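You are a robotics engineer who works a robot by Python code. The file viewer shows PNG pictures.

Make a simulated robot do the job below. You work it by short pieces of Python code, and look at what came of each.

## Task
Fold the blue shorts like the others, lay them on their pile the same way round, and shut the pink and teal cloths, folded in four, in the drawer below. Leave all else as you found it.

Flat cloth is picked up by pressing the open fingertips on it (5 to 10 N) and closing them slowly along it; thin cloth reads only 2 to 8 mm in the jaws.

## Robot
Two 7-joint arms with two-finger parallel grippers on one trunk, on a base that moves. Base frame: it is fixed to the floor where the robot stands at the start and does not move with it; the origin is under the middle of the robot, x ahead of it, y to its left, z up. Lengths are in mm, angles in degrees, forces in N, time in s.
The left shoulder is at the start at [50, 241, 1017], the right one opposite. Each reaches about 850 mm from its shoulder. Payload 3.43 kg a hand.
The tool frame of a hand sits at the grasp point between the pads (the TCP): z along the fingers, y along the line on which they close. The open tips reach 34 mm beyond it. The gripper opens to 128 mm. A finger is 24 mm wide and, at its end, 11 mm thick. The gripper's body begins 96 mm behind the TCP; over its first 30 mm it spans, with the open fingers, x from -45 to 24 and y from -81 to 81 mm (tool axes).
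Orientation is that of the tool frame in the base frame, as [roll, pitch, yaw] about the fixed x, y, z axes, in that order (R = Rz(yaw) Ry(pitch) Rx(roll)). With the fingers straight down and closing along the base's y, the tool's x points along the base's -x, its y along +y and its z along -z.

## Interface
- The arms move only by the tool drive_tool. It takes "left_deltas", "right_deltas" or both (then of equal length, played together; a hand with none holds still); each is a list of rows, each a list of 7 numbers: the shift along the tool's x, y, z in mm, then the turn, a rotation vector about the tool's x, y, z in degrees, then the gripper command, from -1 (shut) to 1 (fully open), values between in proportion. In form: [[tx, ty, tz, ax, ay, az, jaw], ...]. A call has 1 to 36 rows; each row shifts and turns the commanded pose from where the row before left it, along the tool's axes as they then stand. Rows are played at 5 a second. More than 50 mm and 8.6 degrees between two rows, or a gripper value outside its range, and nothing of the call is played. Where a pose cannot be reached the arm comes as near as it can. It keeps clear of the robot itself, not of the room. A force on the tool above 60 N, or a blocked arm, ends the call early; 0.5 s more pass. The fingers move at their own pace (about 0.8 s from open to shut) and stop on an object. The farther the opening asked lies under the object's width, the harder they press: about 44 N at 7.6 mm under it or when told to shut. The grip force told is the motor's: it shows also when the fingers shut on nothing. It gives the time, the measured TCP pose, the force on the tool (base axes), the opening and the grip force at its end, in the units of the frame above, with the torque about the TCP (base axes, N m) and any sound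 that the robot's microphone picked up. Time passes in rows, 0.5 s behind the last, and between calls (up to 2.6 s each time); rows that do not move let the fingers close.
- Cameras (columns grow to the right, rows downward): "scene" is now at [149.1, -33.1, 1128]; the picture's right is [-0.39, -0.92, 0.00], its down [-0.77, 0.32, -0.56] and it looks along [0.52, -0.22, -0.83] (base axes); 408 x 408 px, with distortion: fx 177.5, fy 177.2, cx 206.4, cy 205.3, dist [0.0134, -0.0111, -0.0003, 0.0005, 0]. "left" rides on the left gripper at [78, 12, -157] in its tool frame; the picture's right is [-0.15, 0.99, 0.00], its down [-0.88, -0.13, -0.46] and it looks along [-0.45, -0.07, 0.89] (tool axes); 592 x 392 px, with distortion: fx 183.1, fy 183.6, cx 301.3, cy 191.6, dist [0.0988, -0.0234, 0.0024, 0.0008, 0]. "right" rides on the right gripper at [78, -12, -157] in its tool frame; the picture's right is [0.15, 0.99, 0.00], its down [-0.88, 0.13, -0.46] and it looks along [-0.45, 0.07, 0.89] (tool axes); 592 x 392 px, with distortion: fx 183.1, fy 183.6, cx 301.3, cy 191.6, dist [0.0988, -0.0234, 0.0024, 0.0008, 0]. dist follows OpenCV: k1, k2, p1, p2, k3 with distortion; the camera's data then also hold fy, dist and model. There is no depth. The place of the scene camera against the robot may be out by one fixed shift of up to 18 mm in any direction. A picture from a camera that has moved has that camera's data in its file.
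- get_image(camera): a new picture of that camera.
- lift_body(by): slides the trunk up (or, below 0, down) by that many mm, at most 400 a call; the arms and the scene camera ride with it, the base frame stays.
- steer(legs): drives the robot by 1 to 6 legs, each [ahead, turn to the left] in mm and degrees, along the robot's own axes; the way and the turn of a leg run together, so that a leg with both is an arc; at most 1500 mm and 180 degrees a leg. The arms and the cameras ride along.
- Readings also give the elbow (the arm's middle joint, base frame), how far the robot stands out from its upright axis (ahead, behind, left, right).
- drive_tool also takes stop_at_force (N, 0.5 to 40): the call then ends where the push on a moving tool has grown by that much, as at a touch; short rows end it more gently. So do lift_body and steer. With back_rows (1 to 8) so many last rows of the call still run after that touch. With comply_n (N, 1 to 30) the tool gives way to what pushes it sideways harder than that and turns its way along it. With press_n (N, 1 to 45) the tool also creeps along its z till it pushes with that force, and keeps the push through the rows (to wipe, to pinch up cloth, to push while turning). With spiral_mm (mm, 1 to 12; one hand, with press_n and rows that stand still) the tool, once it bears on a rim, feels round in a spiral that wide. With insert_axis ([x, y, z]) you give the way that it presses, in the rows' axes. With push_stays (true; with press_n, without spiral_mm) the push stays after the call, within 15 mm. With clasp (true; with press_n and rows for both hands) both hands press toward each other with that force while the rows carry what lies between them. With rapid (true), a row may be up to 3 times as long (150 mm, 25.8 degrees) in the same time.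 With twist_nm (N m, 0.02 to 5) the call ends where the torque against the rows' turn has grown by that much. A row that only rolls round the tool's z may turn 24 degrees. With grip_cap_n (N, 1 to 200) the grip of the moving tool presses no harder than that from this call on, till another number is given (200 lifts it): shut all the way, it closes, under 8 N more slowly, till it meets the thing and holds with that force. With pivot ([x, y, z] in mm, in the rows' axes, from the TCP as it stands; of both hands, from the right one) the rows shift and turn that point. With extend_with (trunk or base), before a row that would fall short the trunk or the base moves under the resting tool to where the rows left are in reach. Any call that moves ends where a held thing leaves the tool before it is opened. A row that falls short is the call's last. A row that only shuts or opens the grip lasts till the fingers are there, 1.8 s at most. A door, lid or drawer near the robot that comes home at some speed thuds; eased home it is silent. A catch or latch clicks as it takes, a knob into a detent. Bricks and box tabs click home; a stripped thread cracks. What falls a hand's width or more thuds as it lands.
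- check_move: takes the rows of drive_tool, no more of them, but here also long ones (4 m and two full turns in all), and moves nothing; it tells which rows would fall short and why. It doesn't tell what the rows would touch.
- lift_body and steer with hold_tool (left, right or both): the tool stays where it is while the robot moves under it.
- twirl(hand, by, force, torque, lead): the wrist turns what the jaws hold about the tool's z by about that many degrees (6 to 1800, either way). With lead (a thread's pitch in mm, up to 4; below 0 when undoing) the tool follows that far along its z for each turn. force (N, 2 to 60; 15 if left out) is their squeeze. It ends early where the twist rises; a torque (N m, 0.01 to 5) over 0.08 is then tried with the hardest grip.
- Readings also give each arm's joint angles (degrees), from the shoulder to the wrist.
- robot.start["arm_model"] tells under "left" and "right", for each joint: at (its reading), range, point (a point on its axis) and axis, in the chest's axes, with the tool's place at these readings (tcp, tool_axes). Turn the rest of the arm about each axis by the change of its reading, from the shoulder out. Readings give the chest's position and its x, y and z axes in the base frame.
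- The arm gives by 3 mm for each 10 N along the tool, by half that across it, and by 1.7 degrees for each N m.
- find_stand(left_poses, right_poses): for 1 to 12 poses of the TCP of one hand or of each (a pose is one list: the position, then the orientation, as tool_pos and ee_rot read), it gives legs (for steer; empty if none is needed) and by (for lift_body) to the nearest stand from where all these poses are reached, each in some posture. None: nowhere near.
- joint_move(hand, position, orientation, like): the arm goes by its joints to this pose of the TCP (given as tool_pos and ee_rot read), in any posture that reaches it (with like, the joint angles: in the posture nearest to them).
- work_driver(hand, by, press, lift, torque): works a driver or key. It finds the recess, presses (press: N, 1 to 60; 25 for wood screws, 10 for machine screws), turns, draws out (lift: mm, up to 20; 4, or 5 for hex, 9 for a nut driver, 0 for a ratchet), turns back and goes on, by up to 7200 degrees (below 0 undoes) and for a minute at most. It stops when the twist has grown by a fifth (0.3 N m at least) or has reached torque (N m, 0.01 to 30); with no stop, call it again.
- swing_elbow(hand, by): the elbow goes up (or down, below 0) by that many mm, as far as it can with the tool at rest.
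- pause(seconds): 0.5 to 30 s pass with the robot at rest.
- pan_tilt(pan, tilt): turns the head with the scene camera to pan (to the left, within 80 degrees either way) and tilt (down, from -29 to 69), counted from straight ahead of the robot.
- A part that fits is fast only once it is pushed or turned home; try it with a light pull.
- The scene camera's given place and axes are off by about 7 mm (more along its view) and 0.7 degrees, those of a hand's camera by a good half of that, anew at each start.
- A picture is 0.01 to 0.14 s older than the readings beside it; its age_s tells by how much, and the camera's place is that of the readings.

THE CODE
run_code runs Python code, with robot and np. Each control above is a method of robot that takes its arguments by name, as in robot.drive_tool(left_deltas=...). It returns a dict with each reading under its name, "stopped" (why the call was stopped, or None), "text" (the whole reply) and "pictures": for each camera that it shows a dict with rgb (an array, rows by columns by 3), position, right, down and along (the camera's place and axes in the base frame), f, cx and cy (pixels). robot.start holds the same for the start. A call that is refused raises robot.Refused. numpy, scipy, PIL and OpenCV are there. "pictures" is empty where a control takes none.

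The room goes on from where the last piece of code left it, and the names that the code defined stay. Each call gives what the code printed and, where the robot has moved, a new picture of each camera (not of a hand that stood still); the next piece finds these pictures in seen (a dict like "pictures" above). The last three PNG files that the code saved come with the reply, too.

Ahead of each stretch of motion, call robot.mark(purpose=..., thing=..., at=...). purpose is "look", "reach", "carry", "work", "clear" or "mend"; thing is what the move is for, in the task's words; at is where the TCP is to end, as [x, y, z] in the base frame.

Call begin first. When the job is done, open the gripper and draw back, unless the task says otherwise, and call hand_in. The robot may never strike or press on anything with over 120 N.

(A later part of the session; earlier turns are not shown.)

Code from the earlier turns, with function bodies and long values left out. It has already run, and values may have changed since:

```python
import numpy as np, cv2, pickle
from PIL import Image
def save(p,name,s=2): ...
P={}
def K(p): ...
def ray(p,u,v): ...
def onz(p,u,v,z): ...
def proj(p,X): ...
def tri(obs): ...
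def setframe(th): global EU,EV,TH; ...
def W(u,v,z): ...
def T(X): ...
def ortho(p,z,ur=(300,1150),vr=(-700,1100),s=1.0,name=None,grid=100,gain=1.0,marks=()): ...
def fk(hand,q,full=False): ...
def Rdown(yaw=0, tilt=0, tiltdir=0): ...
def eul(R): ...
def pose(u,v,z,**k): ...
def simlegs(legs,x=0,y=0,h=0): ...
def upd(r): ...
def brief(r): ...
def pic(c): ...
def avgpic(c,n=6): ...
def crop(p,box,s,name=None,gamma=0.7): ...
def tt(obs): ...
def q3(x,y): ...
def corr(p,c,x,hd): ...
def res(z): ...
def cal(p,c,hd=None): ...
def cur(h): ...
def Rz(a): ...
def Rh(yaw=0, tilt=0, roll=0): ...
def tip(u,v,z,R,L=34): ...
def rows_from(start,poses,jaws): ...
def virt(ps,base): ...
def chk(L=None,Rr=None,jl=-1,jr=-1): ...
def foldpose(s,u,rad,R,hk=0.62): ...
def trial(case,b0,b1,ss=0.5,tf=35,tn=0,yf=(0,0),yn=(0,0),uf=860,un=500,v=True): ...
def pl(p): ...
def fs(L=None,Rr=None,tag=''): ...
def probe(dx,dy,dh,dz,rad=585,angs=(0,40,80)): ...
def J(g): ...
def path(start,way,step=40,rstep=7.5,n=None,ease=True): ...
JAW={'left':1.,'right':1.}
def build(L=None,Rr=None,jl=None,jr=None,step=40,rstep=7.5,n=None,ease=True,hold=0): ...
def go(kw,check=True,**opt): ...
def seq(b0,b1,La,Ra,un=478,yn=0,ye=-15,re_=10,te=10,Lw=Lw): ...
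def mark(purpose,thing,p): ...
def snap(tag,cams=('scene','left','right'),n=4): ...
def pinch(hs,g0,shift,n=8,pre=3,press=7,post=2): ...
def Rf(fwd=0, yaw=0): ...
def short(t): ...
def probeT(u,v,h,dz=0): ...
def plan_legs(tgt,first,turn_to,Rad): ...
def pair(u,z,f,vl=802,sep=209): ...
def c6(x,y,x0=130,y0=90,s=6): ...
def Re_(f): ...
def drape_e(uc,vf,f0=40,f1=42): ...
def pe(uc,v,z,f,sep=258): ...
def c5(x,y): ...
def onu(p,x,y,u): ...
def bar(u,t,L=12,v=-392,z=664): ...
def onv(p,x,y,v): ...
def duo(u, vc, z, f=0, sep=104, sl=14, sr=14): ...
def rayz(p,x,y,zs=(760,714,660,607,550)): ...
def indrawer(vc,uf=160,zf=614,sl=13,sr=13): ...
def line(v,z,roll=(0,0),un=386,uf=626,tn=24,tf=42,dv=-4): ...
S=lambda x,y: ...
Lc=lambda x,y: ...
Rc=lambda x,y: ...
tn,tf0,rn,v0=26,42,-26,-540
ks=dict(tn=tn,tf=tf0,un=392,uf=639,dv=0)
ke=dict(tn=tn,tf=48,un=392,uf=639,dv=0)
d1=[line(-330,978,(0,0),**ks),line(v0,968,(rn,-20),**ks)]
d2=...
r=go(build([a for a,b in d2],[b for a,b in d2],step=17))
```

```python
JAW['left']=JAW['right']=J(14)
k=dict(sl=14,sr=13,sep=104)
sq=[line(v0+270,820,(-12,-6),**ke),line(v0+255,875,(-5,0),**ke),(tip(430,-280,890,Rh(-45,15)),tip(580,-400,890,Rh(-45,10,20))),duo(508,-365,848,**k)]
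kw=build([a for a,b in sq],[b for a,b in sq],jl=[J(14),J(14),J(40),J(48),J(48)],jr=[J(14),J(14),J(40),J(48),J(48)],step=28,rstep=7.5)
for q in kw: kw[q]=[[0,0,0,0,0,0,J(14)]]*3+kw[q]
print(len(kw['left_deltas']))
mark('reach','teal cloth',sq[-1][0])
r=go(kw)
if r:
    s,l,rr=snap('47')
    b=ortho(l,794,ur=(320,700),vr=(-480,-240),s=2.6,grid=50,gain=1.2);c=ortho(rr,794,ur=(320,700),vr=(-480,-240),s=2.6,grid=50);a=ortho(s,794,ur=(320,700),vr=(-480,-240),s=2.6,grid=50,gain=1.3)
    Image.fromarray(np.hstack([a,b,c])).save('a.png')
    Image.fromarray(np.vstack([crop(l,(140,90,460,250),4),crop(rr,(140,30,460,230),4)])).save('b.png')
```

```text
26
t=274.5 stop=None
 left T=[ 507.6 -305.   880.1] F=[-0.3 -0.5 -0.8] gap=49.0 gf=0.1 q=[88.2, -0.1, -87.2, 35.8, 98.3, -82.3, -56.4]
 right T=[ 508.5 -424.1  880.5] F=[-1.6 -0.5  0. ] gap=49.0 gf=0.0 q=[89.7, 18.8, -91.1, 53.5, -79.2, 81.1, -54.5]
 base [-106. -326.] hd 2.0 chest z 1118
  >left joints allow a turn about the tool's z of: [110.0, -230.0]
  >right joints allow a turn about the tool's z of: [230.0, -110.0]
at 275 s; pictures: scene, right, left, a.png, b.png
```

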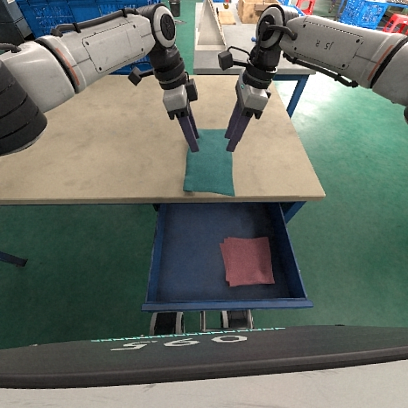

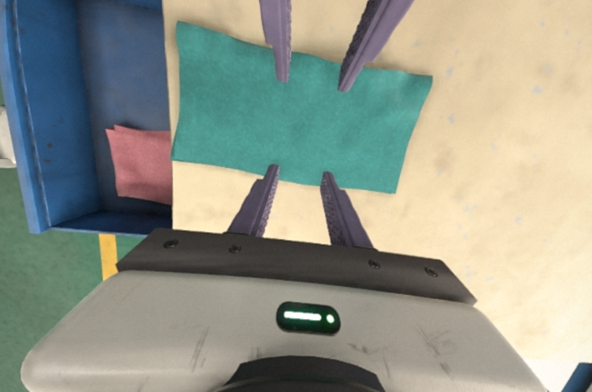

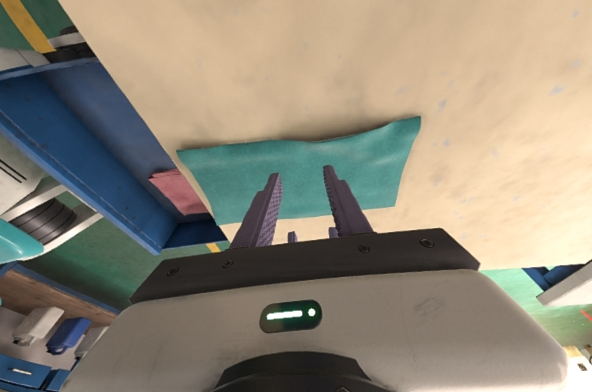

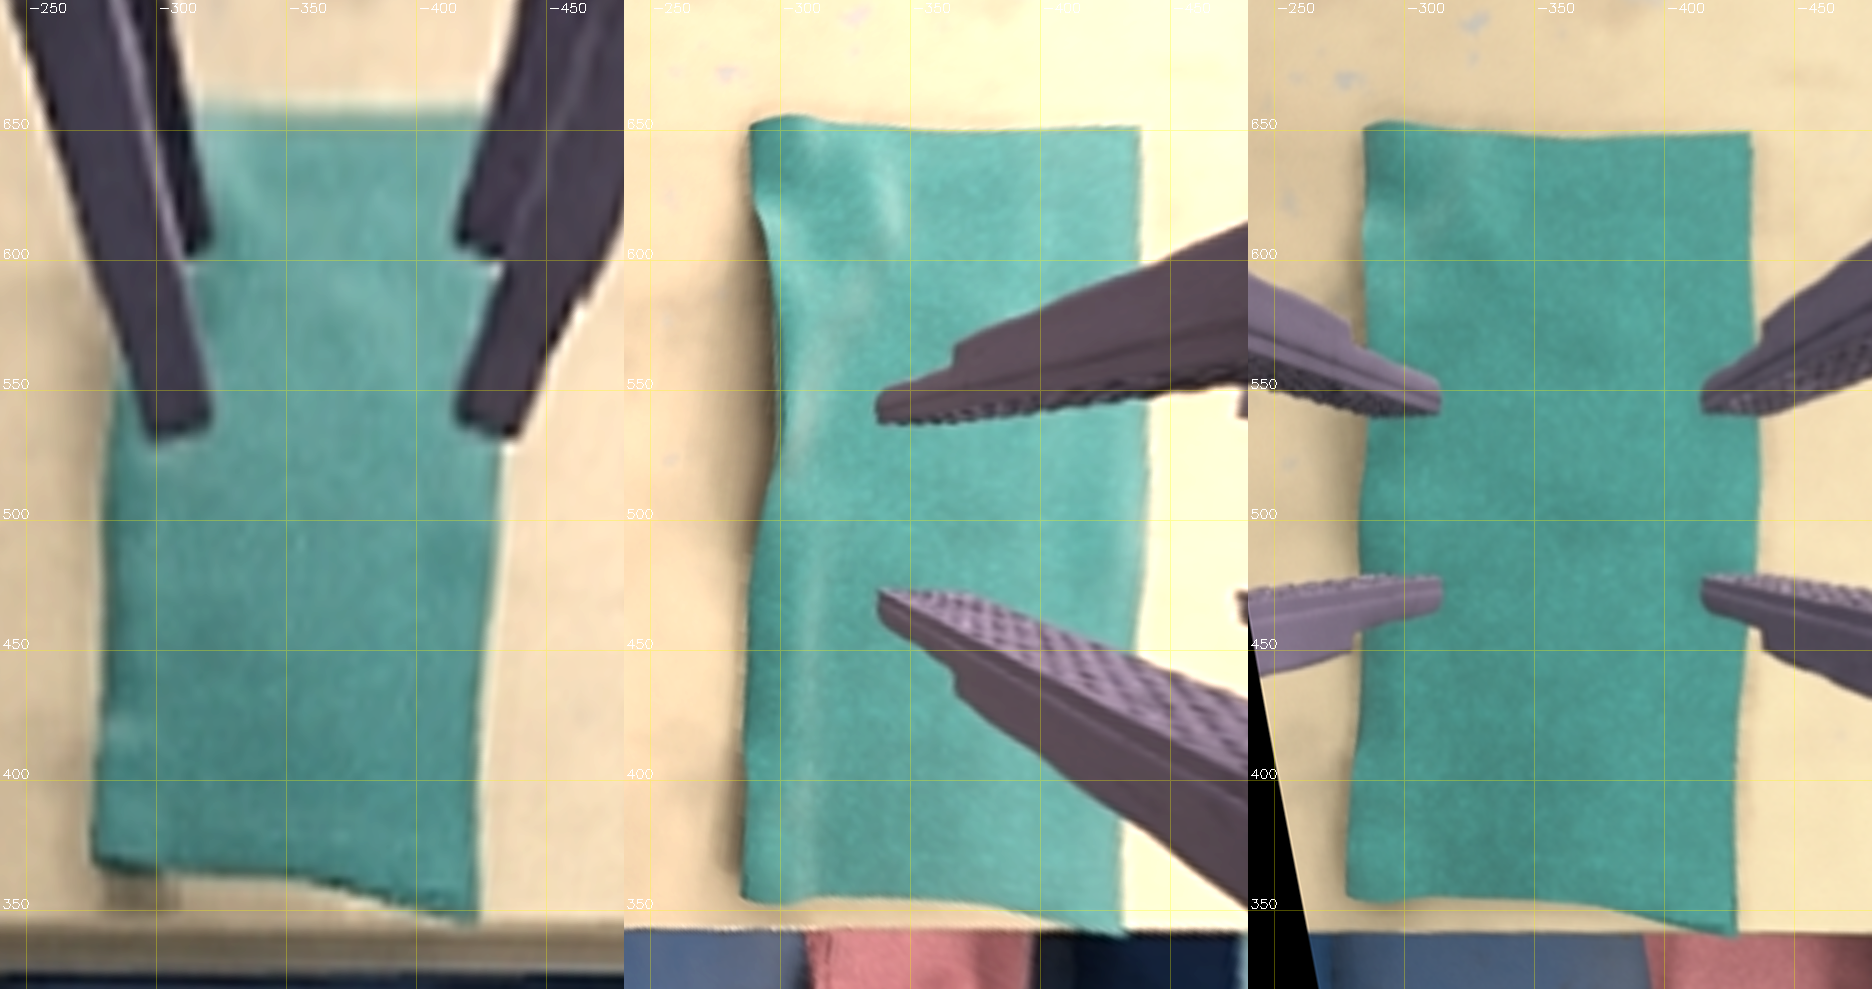

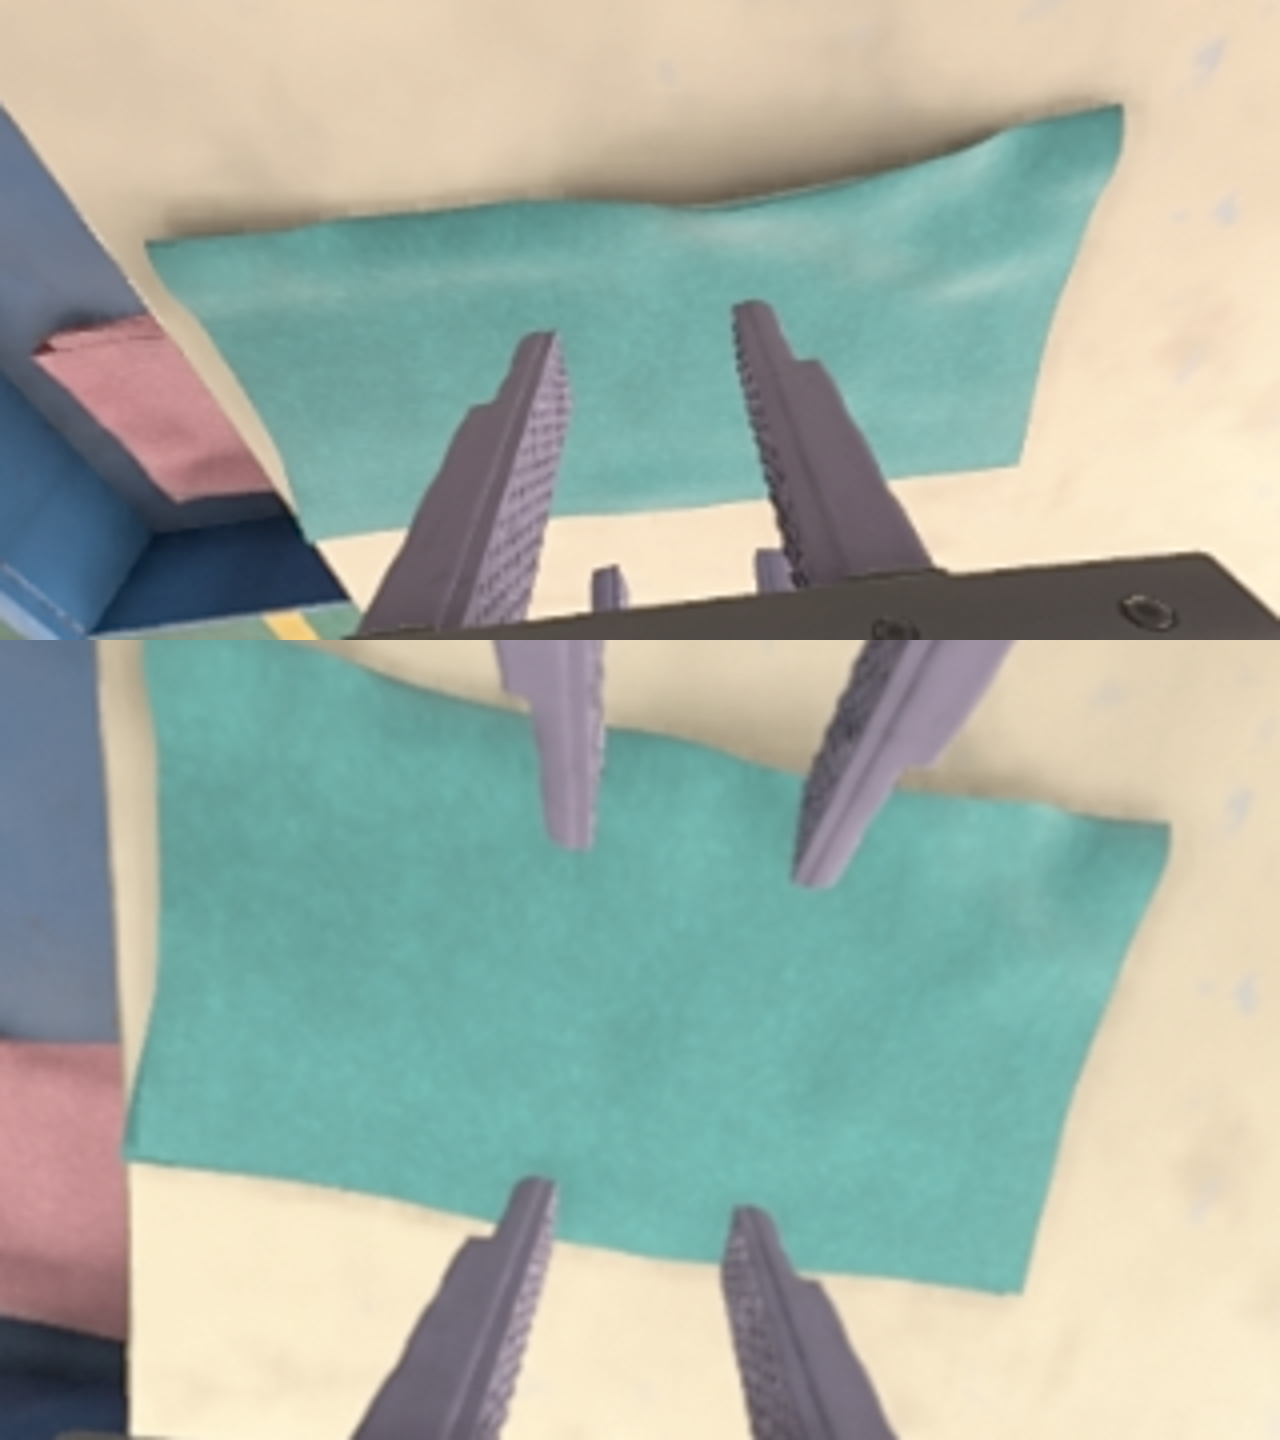

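```python
s,l,rr=snap('T2a')
a=ortho(s,795,(250,750),(-560,-160),2,None,50)
b=ortho(l,795,(250,750),(-560,-160),2,None,50)
c=ortho(rr,795,(250,750),(-560,-160),2,None,50)
Image.fromarray(np.hstack([a,b,c])).save('o.png')
save(s,'s.png',2)
print({h:T(cur(h)[0]).round(1) for h in('left','right')})
```

```text
{'left': array([ 507.6, -305. ,  880.1]), 'right': array([ 508.5, -424.1,  880.5])}
at 275 s; pictures: s.png
```

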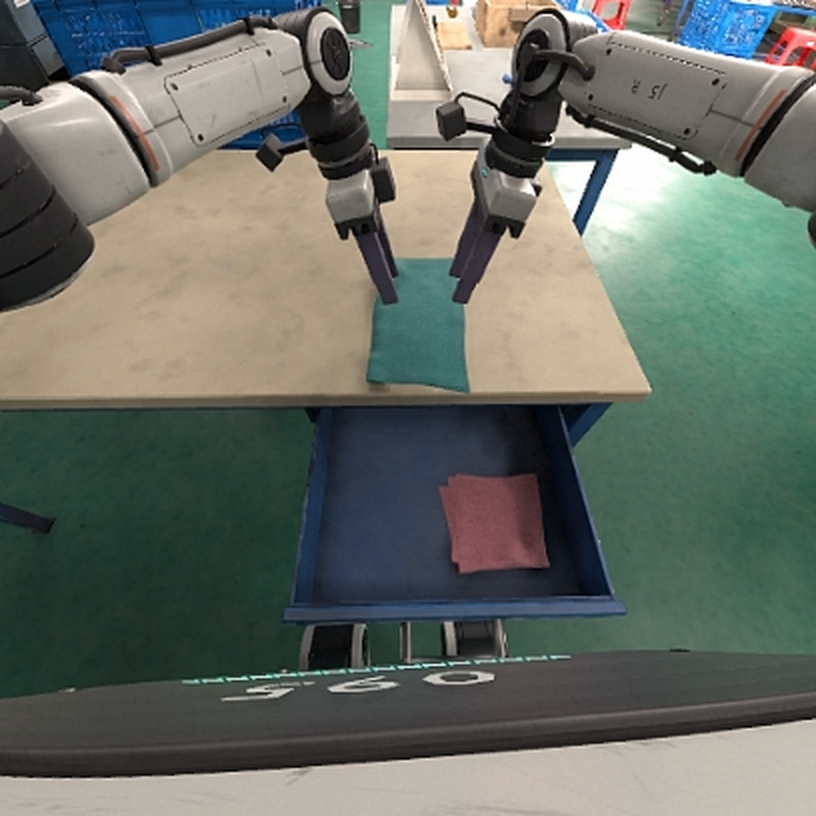

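View /workdir/runs/start0/o.png

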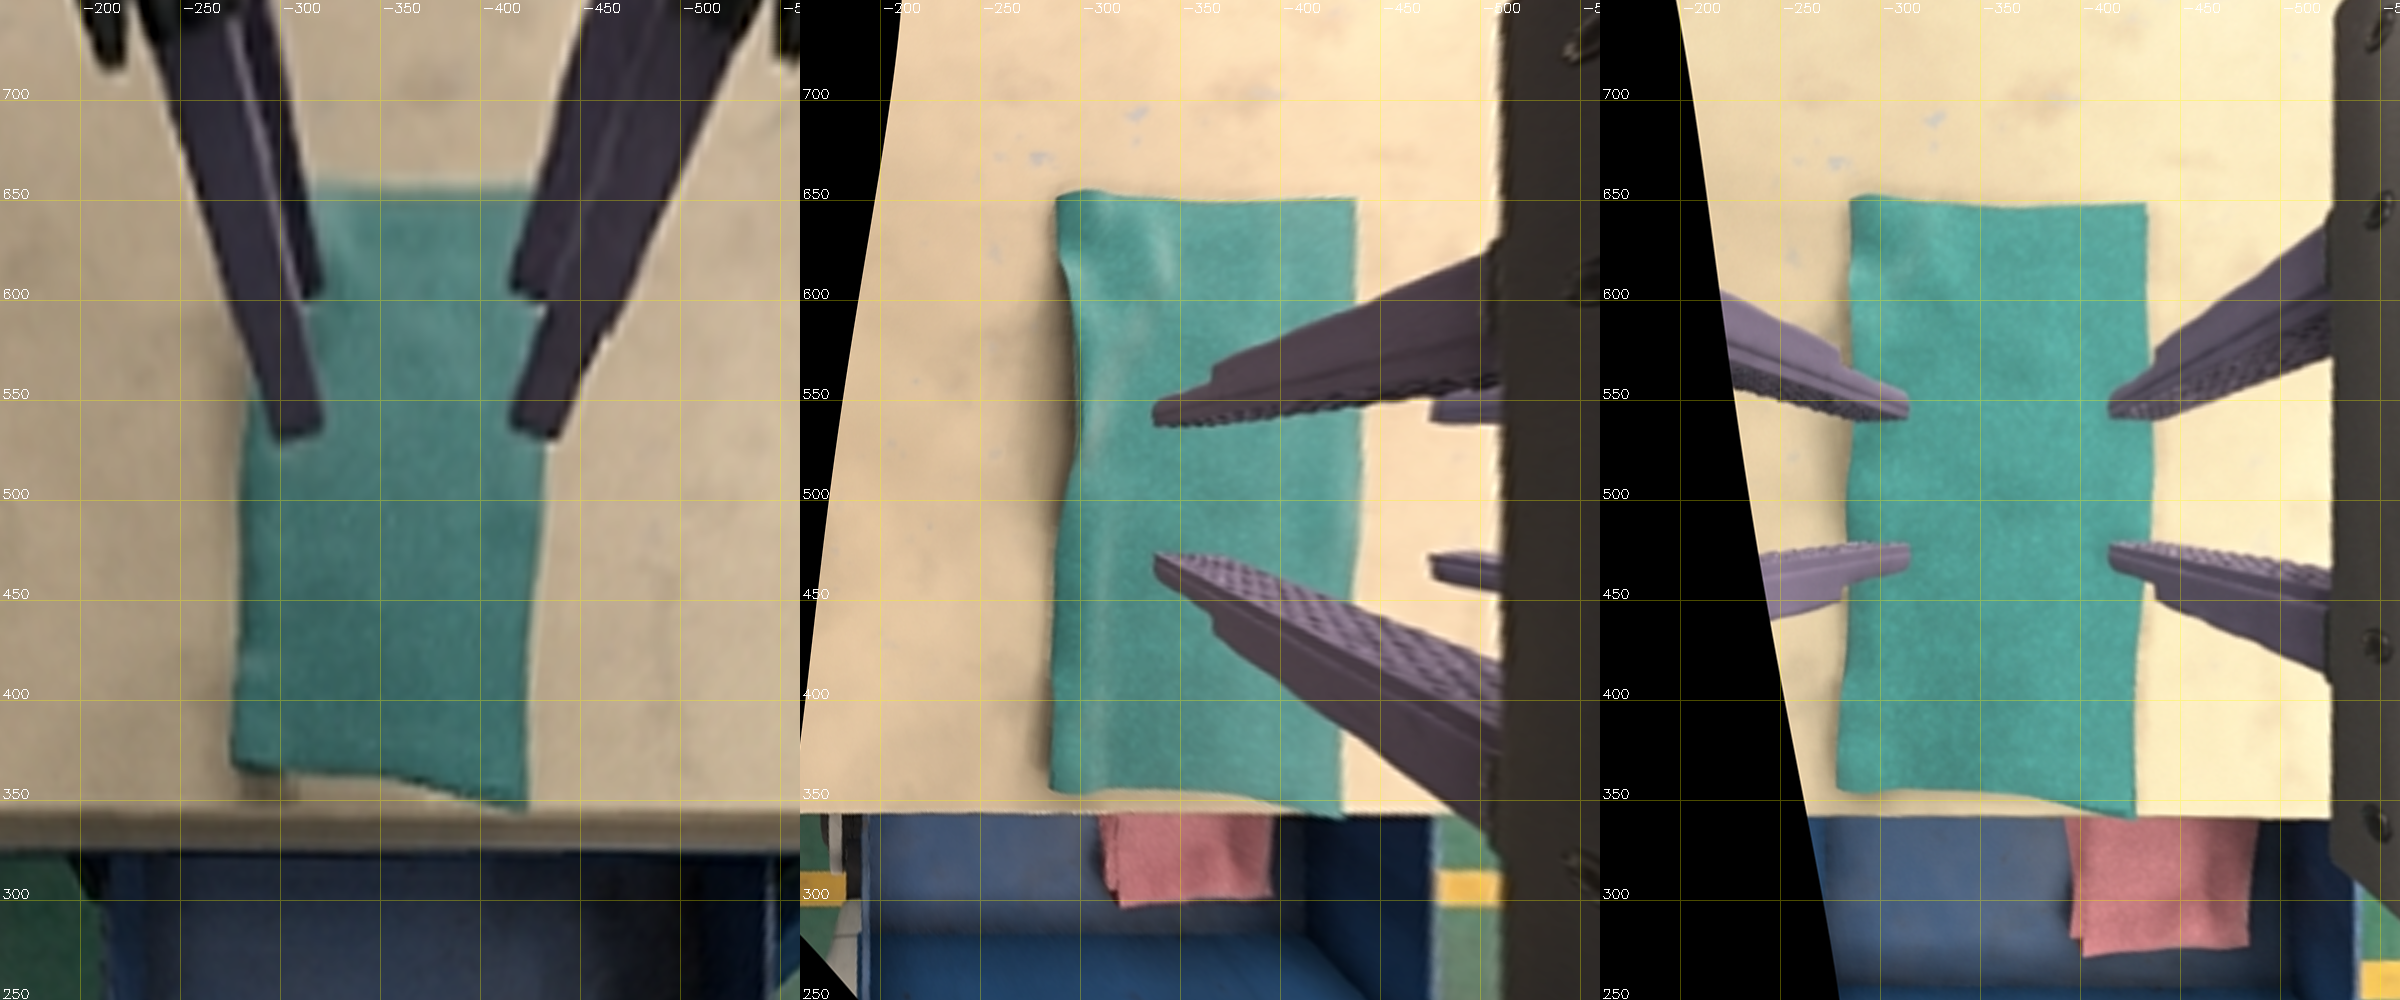

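```python
L=duo(501,-362,807,sl=14,sr=13,sep=100)[0];R=duo(499,-362,807,sl=14,sr=13,sep=100)[1]
mark('reach','teal cloth',R)
r=go(build([L],[R],step=22))
if r is not None:
    r=pinch(['left','right'],{'left':48,'right':48},{'left':0,'right':0},pre=3,n=8,press=7,post=3)
s,l,rr=snap('T2b')
print({h:T(cur(h)[0]).round(1) for h in('left','right')})
Image.fromarray(np.vstack([crop(l,(170,110,430,330),4),crop(rr,(170,110,430,330),4)])).save('h.png')
```

```text
t=276.3 stop=None
 left T=[ 501.5 -304.1  839.7] F=[ 0.5 -0.6  0.2] gap=47.9 gf=0.0 q=[84.1, 0.8, -87.5, 37.7, 96.2, -79.2, -56.5]
 right T=[ 498.8 -419.6  840.2] F=[-1.2 -0.5  0.1] gap=49.0 gf=0.1 q=[86.0, 19.4, -92.2, 56.0, -80.7, 77.2, -52.8]
 base [-106. -326.] hd 2.0 chest z 1118
  >left joints allow a turn about the tool's z of: [110.0, -230.0]
  >right joints allow a turn about the tool's z of: [230.0, -120.0]
t=285.7 stop=None
 left T=[ 501.6 -306.1  838.1] F=[-0.7 -0.6  7.2] gap=7.5 gf=7.5 q=[83.7, 0.3, -87.0, 36.7, 95.9, -79.0, -57.0]
 right T=[ 499.  -416.6  838.6] F=[-2.1 -1.1  6.9] gap=2.4 gf=44.1 q=[85.7, 19.2, -92.0, 55.8, -80.9, 76.6, -53.0]
 base [-106. -326.] hd 2.0 chest z 1118
  >left joints allow a turn about the tool's z of: [110.0, -230.0]
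  >right joints allow a turn about the tool's z of: [230.0, -120.0]
{'left': array([ 501.6, -306.1,  838.1]), 'right': array([ 499. , -416.6,  838.6])}
at 286 s; pictures: scene, right, left, h.png
```

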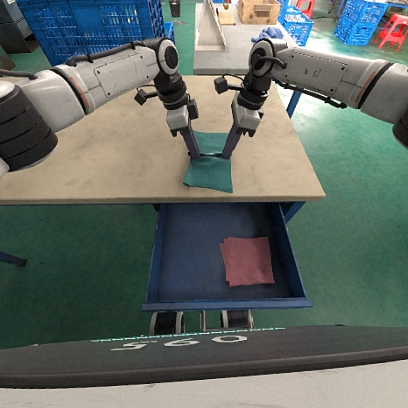

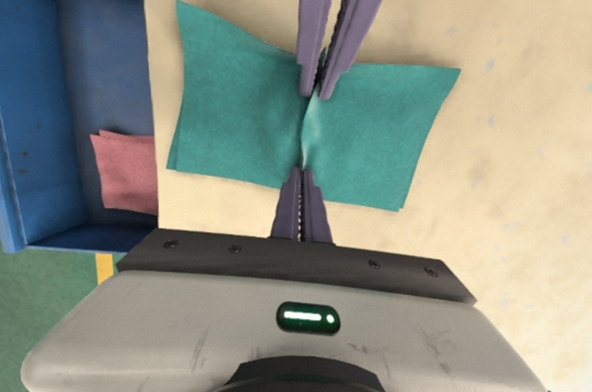

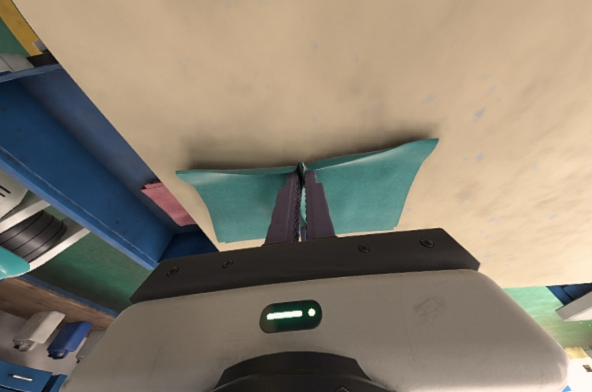

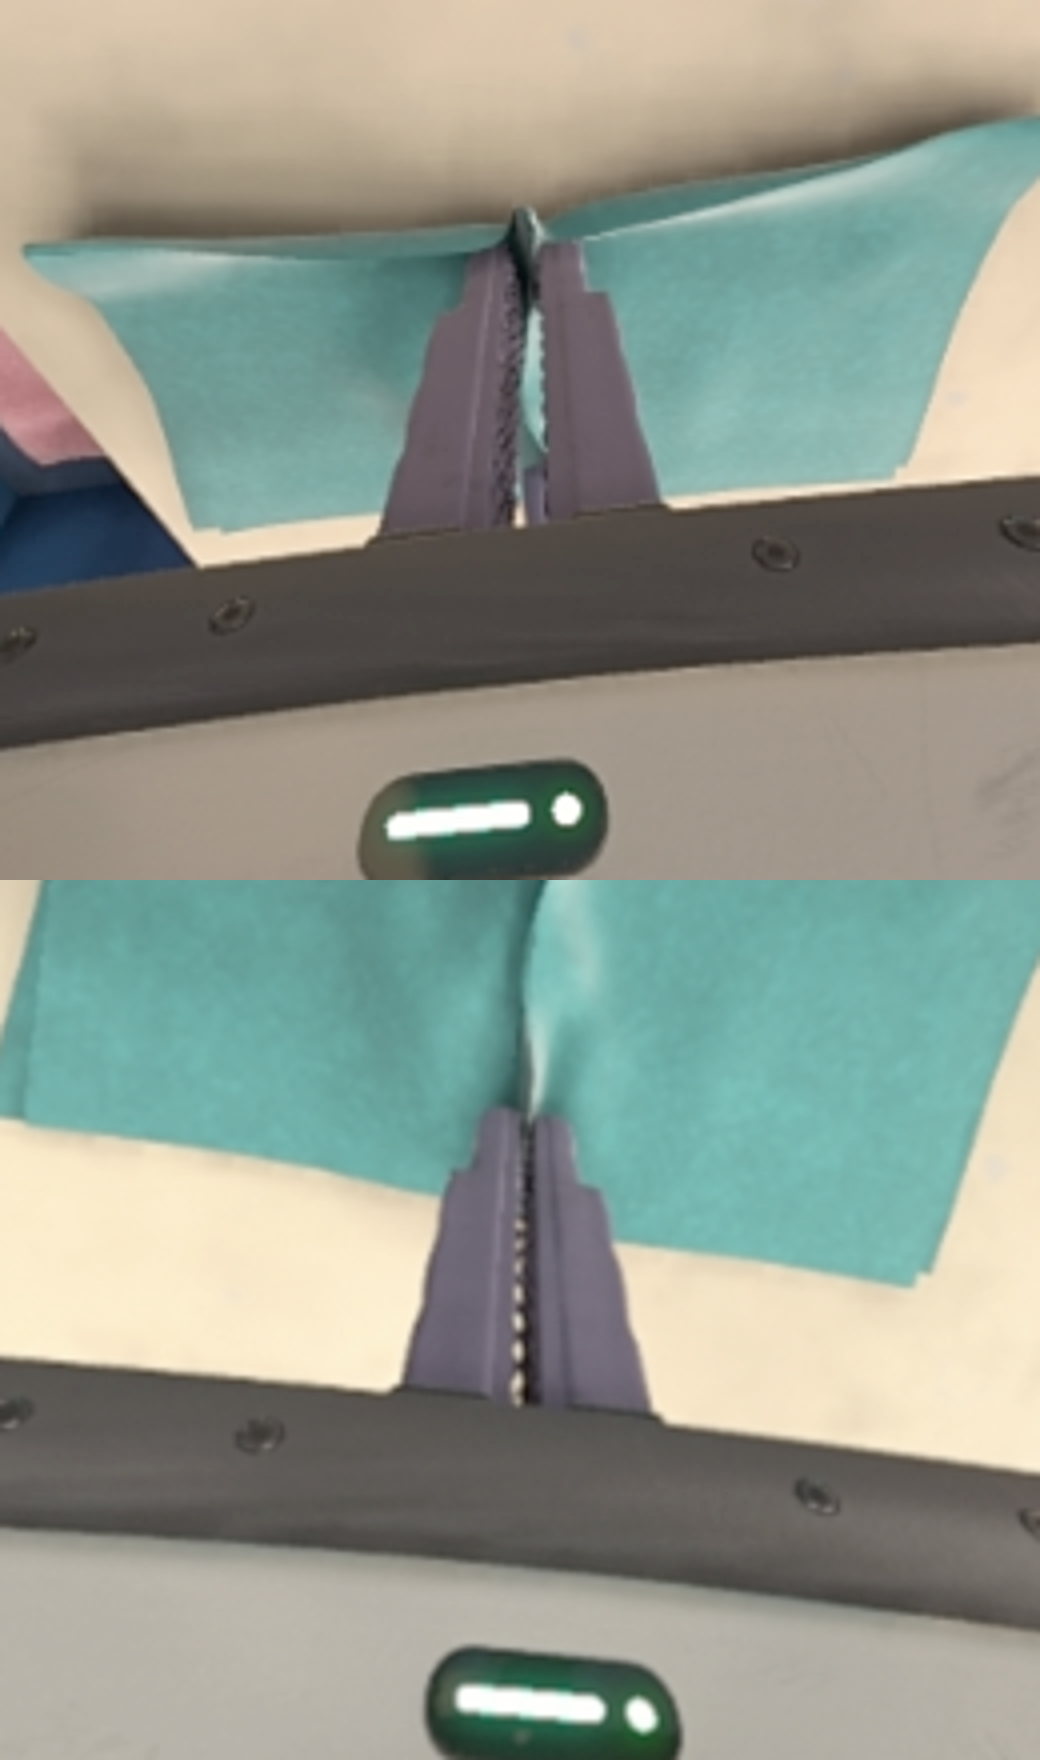

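```python
a=ortho(s,795,(250,750),(-560,-160),2,None,50)
b=ortho(l,795,(250,750),(-560,-160),2,None,50)
c=ortho(rr,795,(250,750),(-560,-160),2,None,50)
Image.fromarray(np.hstack([a,b,c])).save('o2.png')
crop(rr,(150,0,480,230),4,'h2.png')
print(r['text'])
```

```text
time_s: 285.7
left_tool_pos: [586.9, 29.8, 838.1]
left_ee_rot: [-179.9, 14.2, 124.1]
left_contact_force: [-0.2, -0.9, 7.2]
left_mean force: [-0.4, -0.63, 6.78]
left_ft_torque: [-0.12, -0.18, -0.01]
left_finger_gap: 7.5
left_gripper_force: 7.5
left_joint angles: [83.7, 0.3, -87.0, 36.7, 95.9, -79.0, -57.0]
left_elbow: [256.0, 61.0, 1085.0]
right_tool_pos: [647.0, -63.0, 838.6]
right_ee_rot: [179.9, -13.3, 124.1]
right_contact_force: [-1.1, -2.1, 6.9]
right_mean force: [-1.01, -1.92, 6.62]
right_ft_torque: [0.41, -0.15, 0.04]
right_finger_gap: 2.4
right_gripper_force: 44.1
right_joint angles: [85.7, 19.2, -92.0, 55.8, -80.9, 76.6, -53.0]
right_elbow: [571.0, -387.0, 1095.0]
left joints allow a turn about the tool's z of: [110.0, -230.0]
right joints allow a turn about the tool's z of: [230.0, -120.0]
trunk travel left (down, up): [-289.0, 112.0]
robot x, y, heading: [96.2, -329.6, 36.3]
stands out: [680.0, 280.0, 290.0, 390.0]
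chest position: [96.9, -331.2, 1118.1]
chest axes: [[0.8078, 0.5894, 0.0016], [-0.5894, 0.8078, 0.0], [-0.0013, -0.0009, 1.0]]
head pan, tilt: [-2.9, 58.0]
at 286 s; pictures: h2.png
```

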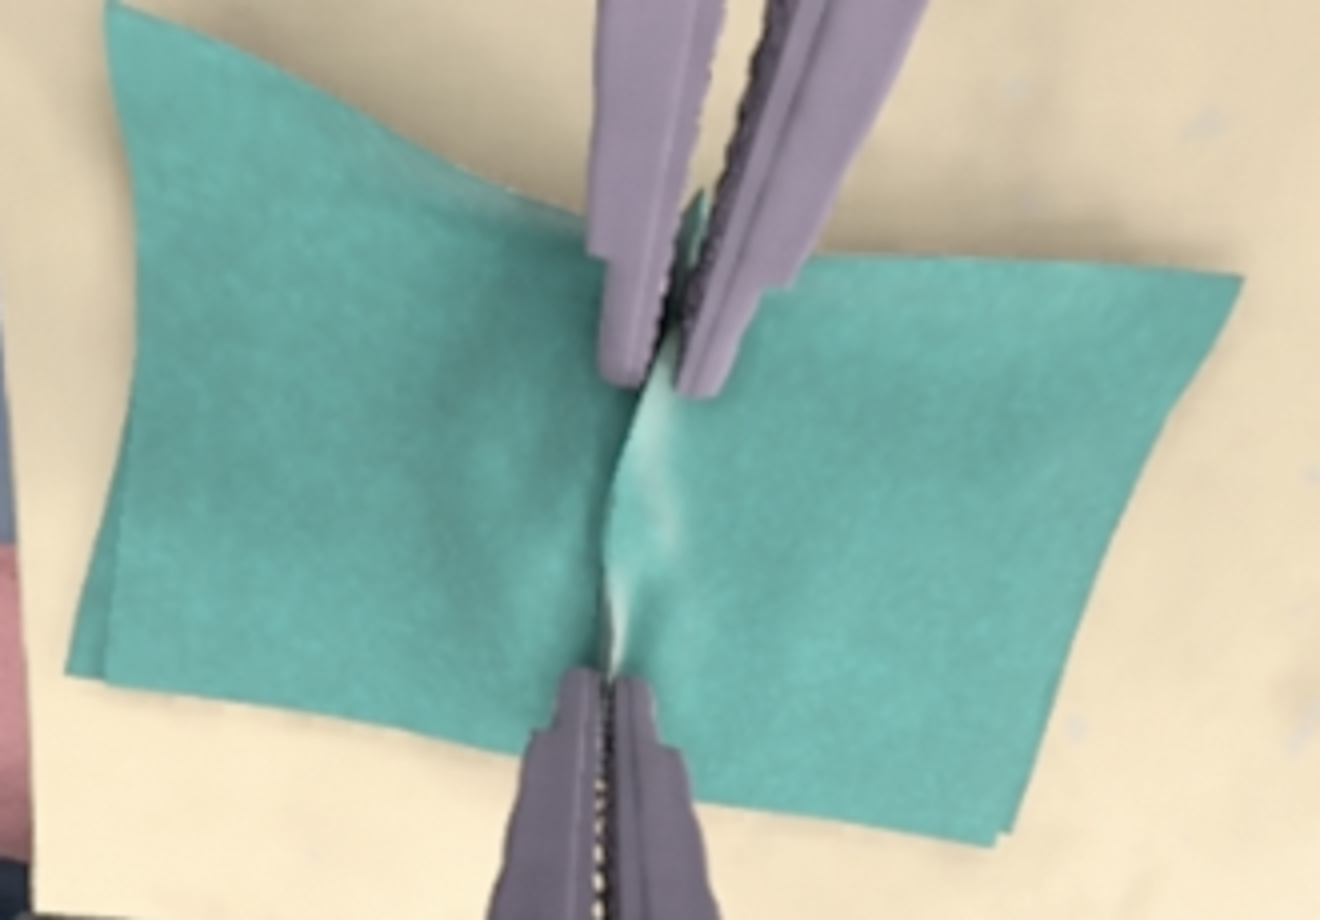

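View /workdir/runs/start0/o2.png

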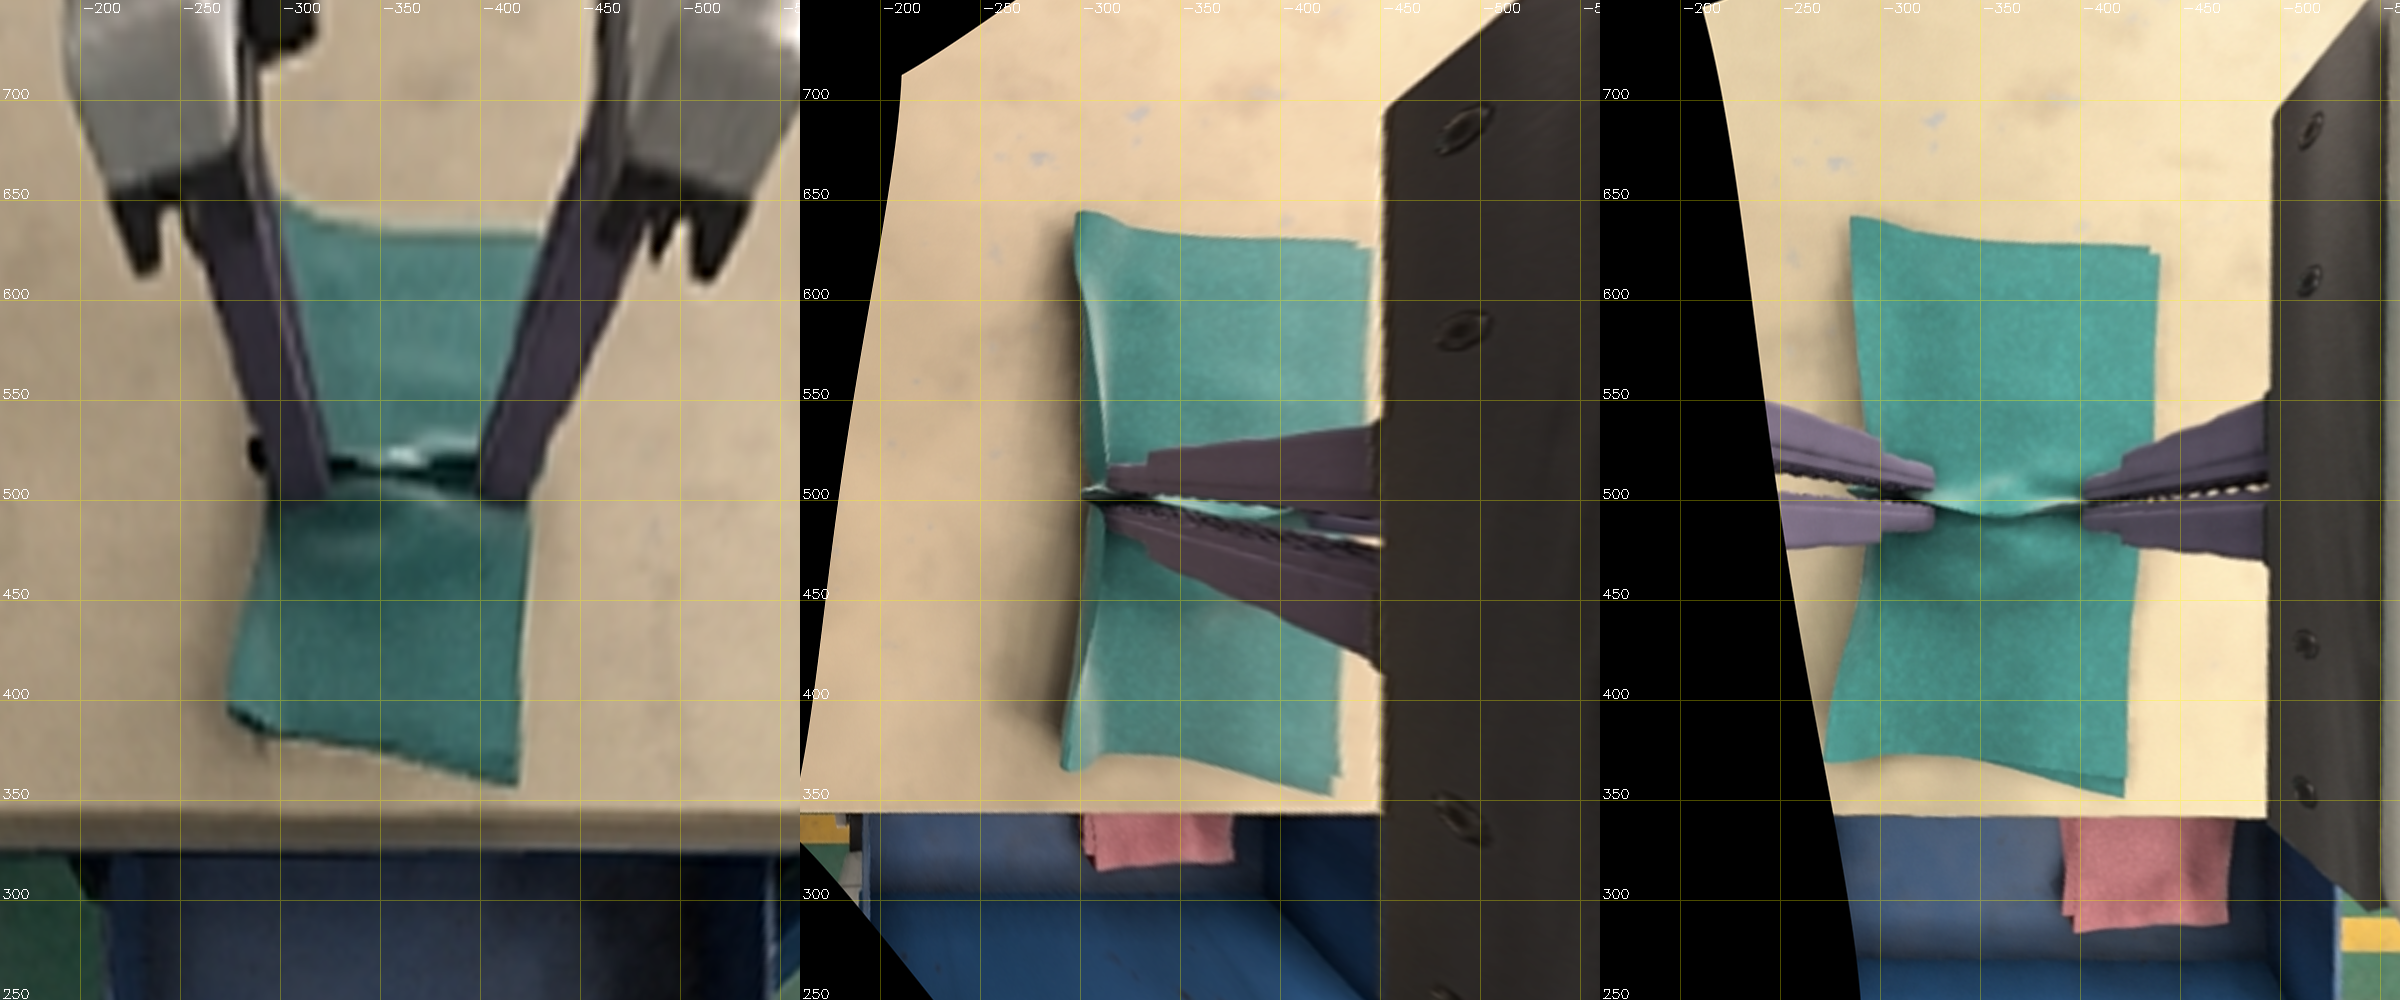

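```python
k=dict(sl=14,sr=13,sep=97);vc=-298
A=[duo(500,-362,890,2,**k),duo(470,-345,965,8,**k),duo(318,vc,955,16,**k)]
B=[duo(314,vc,860,22,**k),duo(322,vc,779,33,**k)]
C=[duo(321,vc,761,33,**k),duo(290,vc,753,29,**k),duo(255,vc,738,24,**k),duo(210,vc,701,18,**k),duo(173,vc,664,14,**k),duo(148,vc,641,13,**k)]
D=[duo(131,vc,644,3,**k),duo(140,vc,690,-5,**k),duo(215,vc,790,-4,**k),duo(330,vc,880,0,**k)]
al=A+B+C+D
c=chk([a[0] for a in al],[a[1] for a in al]);print(c['text'])
```

```text
every row is in reach
at 286 s; pictures: scene
```

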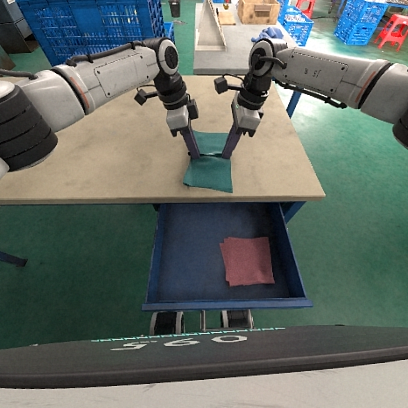

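```python
mark('carry','teal cloth',A[-1][1])
kw=build([a[0] for a in A],[a[1] for a in A],step=26,hold=1)
for h in kw: kw[h]=[[0]*6+[-1]]*2+list(kw[h])
print(len(kw['left_deltas']))
r=go(kw)
s,l,rr=snap('T2c')
save(s,'s.png',2)
Image.fromarray(np.vstack([crop(l,(120,20,480,300),3),crop(rr,(120,20,480,300),3)])).save('h.png')
```

```text
20
t=289.8 stop=None
 left T=[ 309.  -241.3  982.3] F=[-0.2 -2.1 -0.8] gap=2.0 gf=43.8 q=[99.1, 39.7, -82.9, 120.6, 90.1, -81.0, -11.6]
 right T=[ 309.4 -355.   981.9] F=[-1.7 -0.4  0. ] gap=2.4 gf=44.5 q=[105.3, 31.9, -89.3, 118.3, -89.4, 78.4, -1.8]
 base [-106. -326.] hd 2.0 chest z 1118
  >left joints allow a turn about the tool's z of: [160.0, -180.0]
  >right joints allow a turn about the tool's z of: [170.0, -170.0]
at 290 s; pictures: scene, right, left, s.png, h.png
```

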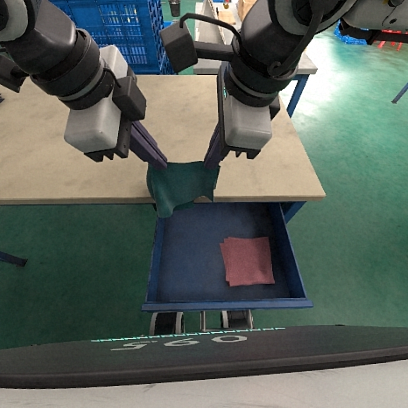

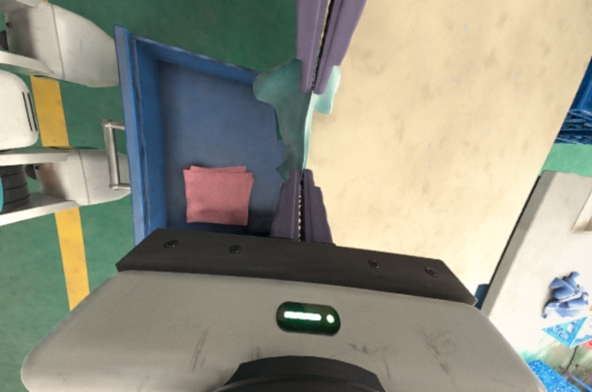

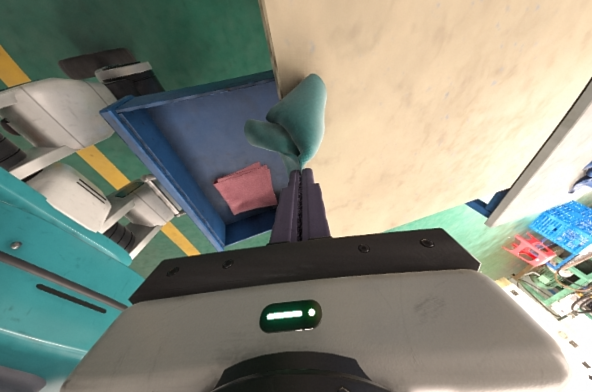

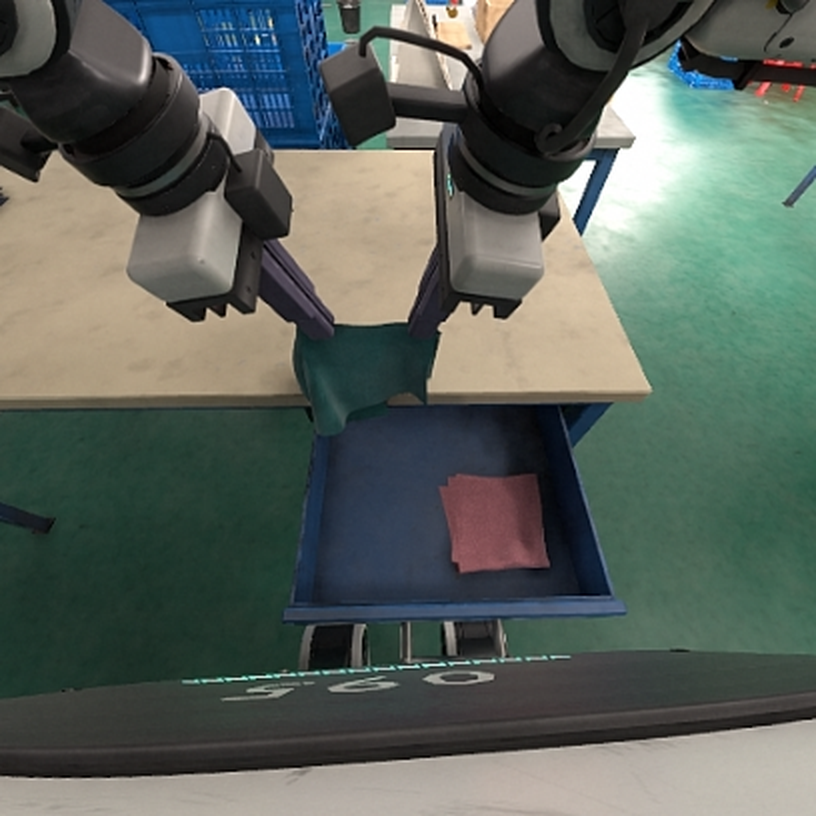

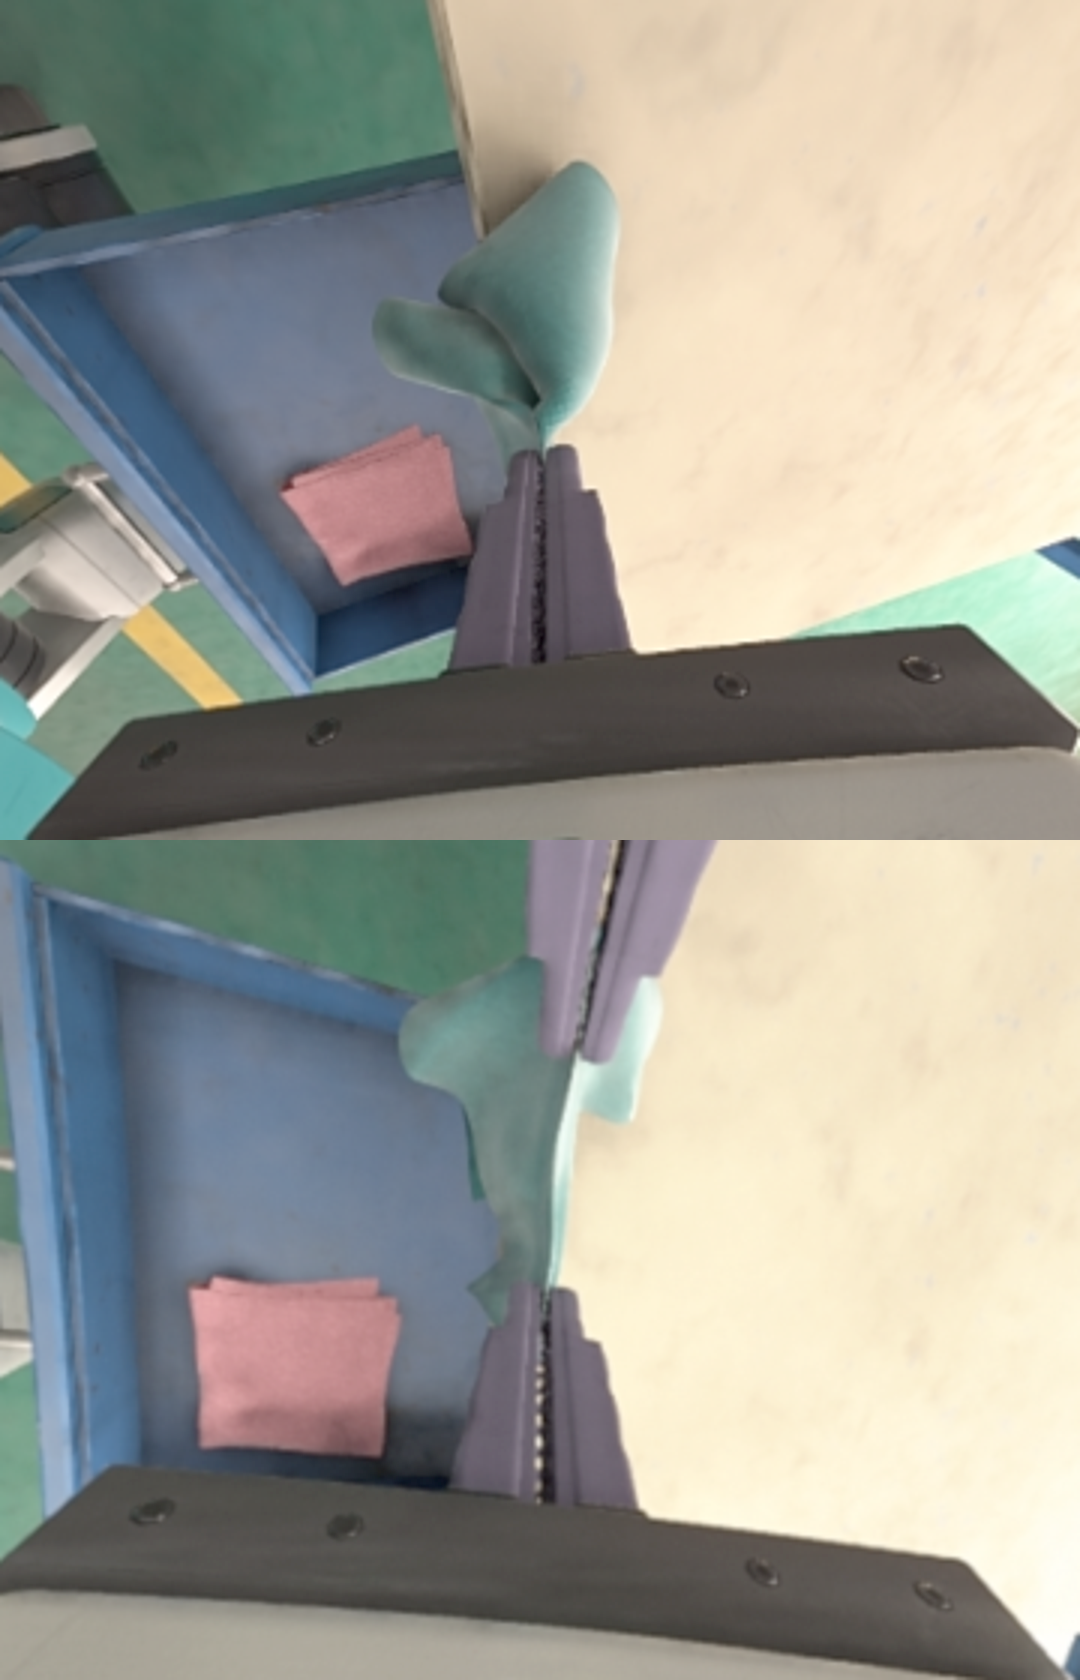

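```python
print(list(P.keys()))
a=crop(s,(130,140,240,230),8,None,0.55)
b=crop(l,(225,55,345,185),8,None,0.8)
c=crop(rr,(235,40,355,185),8,None,0.8)
Image.fromarray(a).save('a.png');Image.fromarray(b).save('b.png');Image.fromarray(c).save('c.png')
```

```text
['s0', 'l0', 'r0', 's1', 's2', 's3', 'l3', 'r3', 's4', 'l4', 'r4', 'r5', 's6', 'l6', 'r6', 'l7', 's8', 'l8', 'r8', 's9', 'l9', 'r9', 's10', 'l10', 'r10', 's11', 'l11', 'r11', 's12', 'l12', 'r12', 's13', 'l13', 'r13', 's14', 'l14', 'r14', 's15', 'l15', 'r15', 's16', 'l16', 'r16', 's17', 'l17', 'r17', 's18', 'l18', 'r18', 's19', 's20', 'l20', 'r20', 's21', 'l21', 'r21', 's22', 'l22', 'r22', 's23', 'l23', 'r23', 's24', 'l24', 'r24', 's25', 'l25', 'r25', 's26', 'l26', 'r26', 's27', 's28', 'l28', 'r28', 's29', 'l29', 'r29', 's30', 'l30', 'r30', 's31', 'r31', 's32', 'r32', 's33', 'r33', 's34', 'r34', 's35', 'l35', 'r35', 's36', 'l36', 'r36', 's37', 'l37', 'r37', 's38', 'l38', 'r38', 's39', 'l39', 'r39', 's40', 'l40', 'r40', 's41', 'l41', 'r41', 's42', 'l42', 'r42', 's43', 'l43', 'r43', 's44', 'l44', 'r44', 's45', 'l45', 'r45', 's46', 'l46', 'r46', 's47', 'l47', 'r47', 'sT2a', 'lT2a', 'rT2a', 'sT2b', 'lT2b', 'rT2b', 'sT2c', 'lT2c', 'rT2c']
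at 290 s; pictures: a.png, b.png, c.png
```

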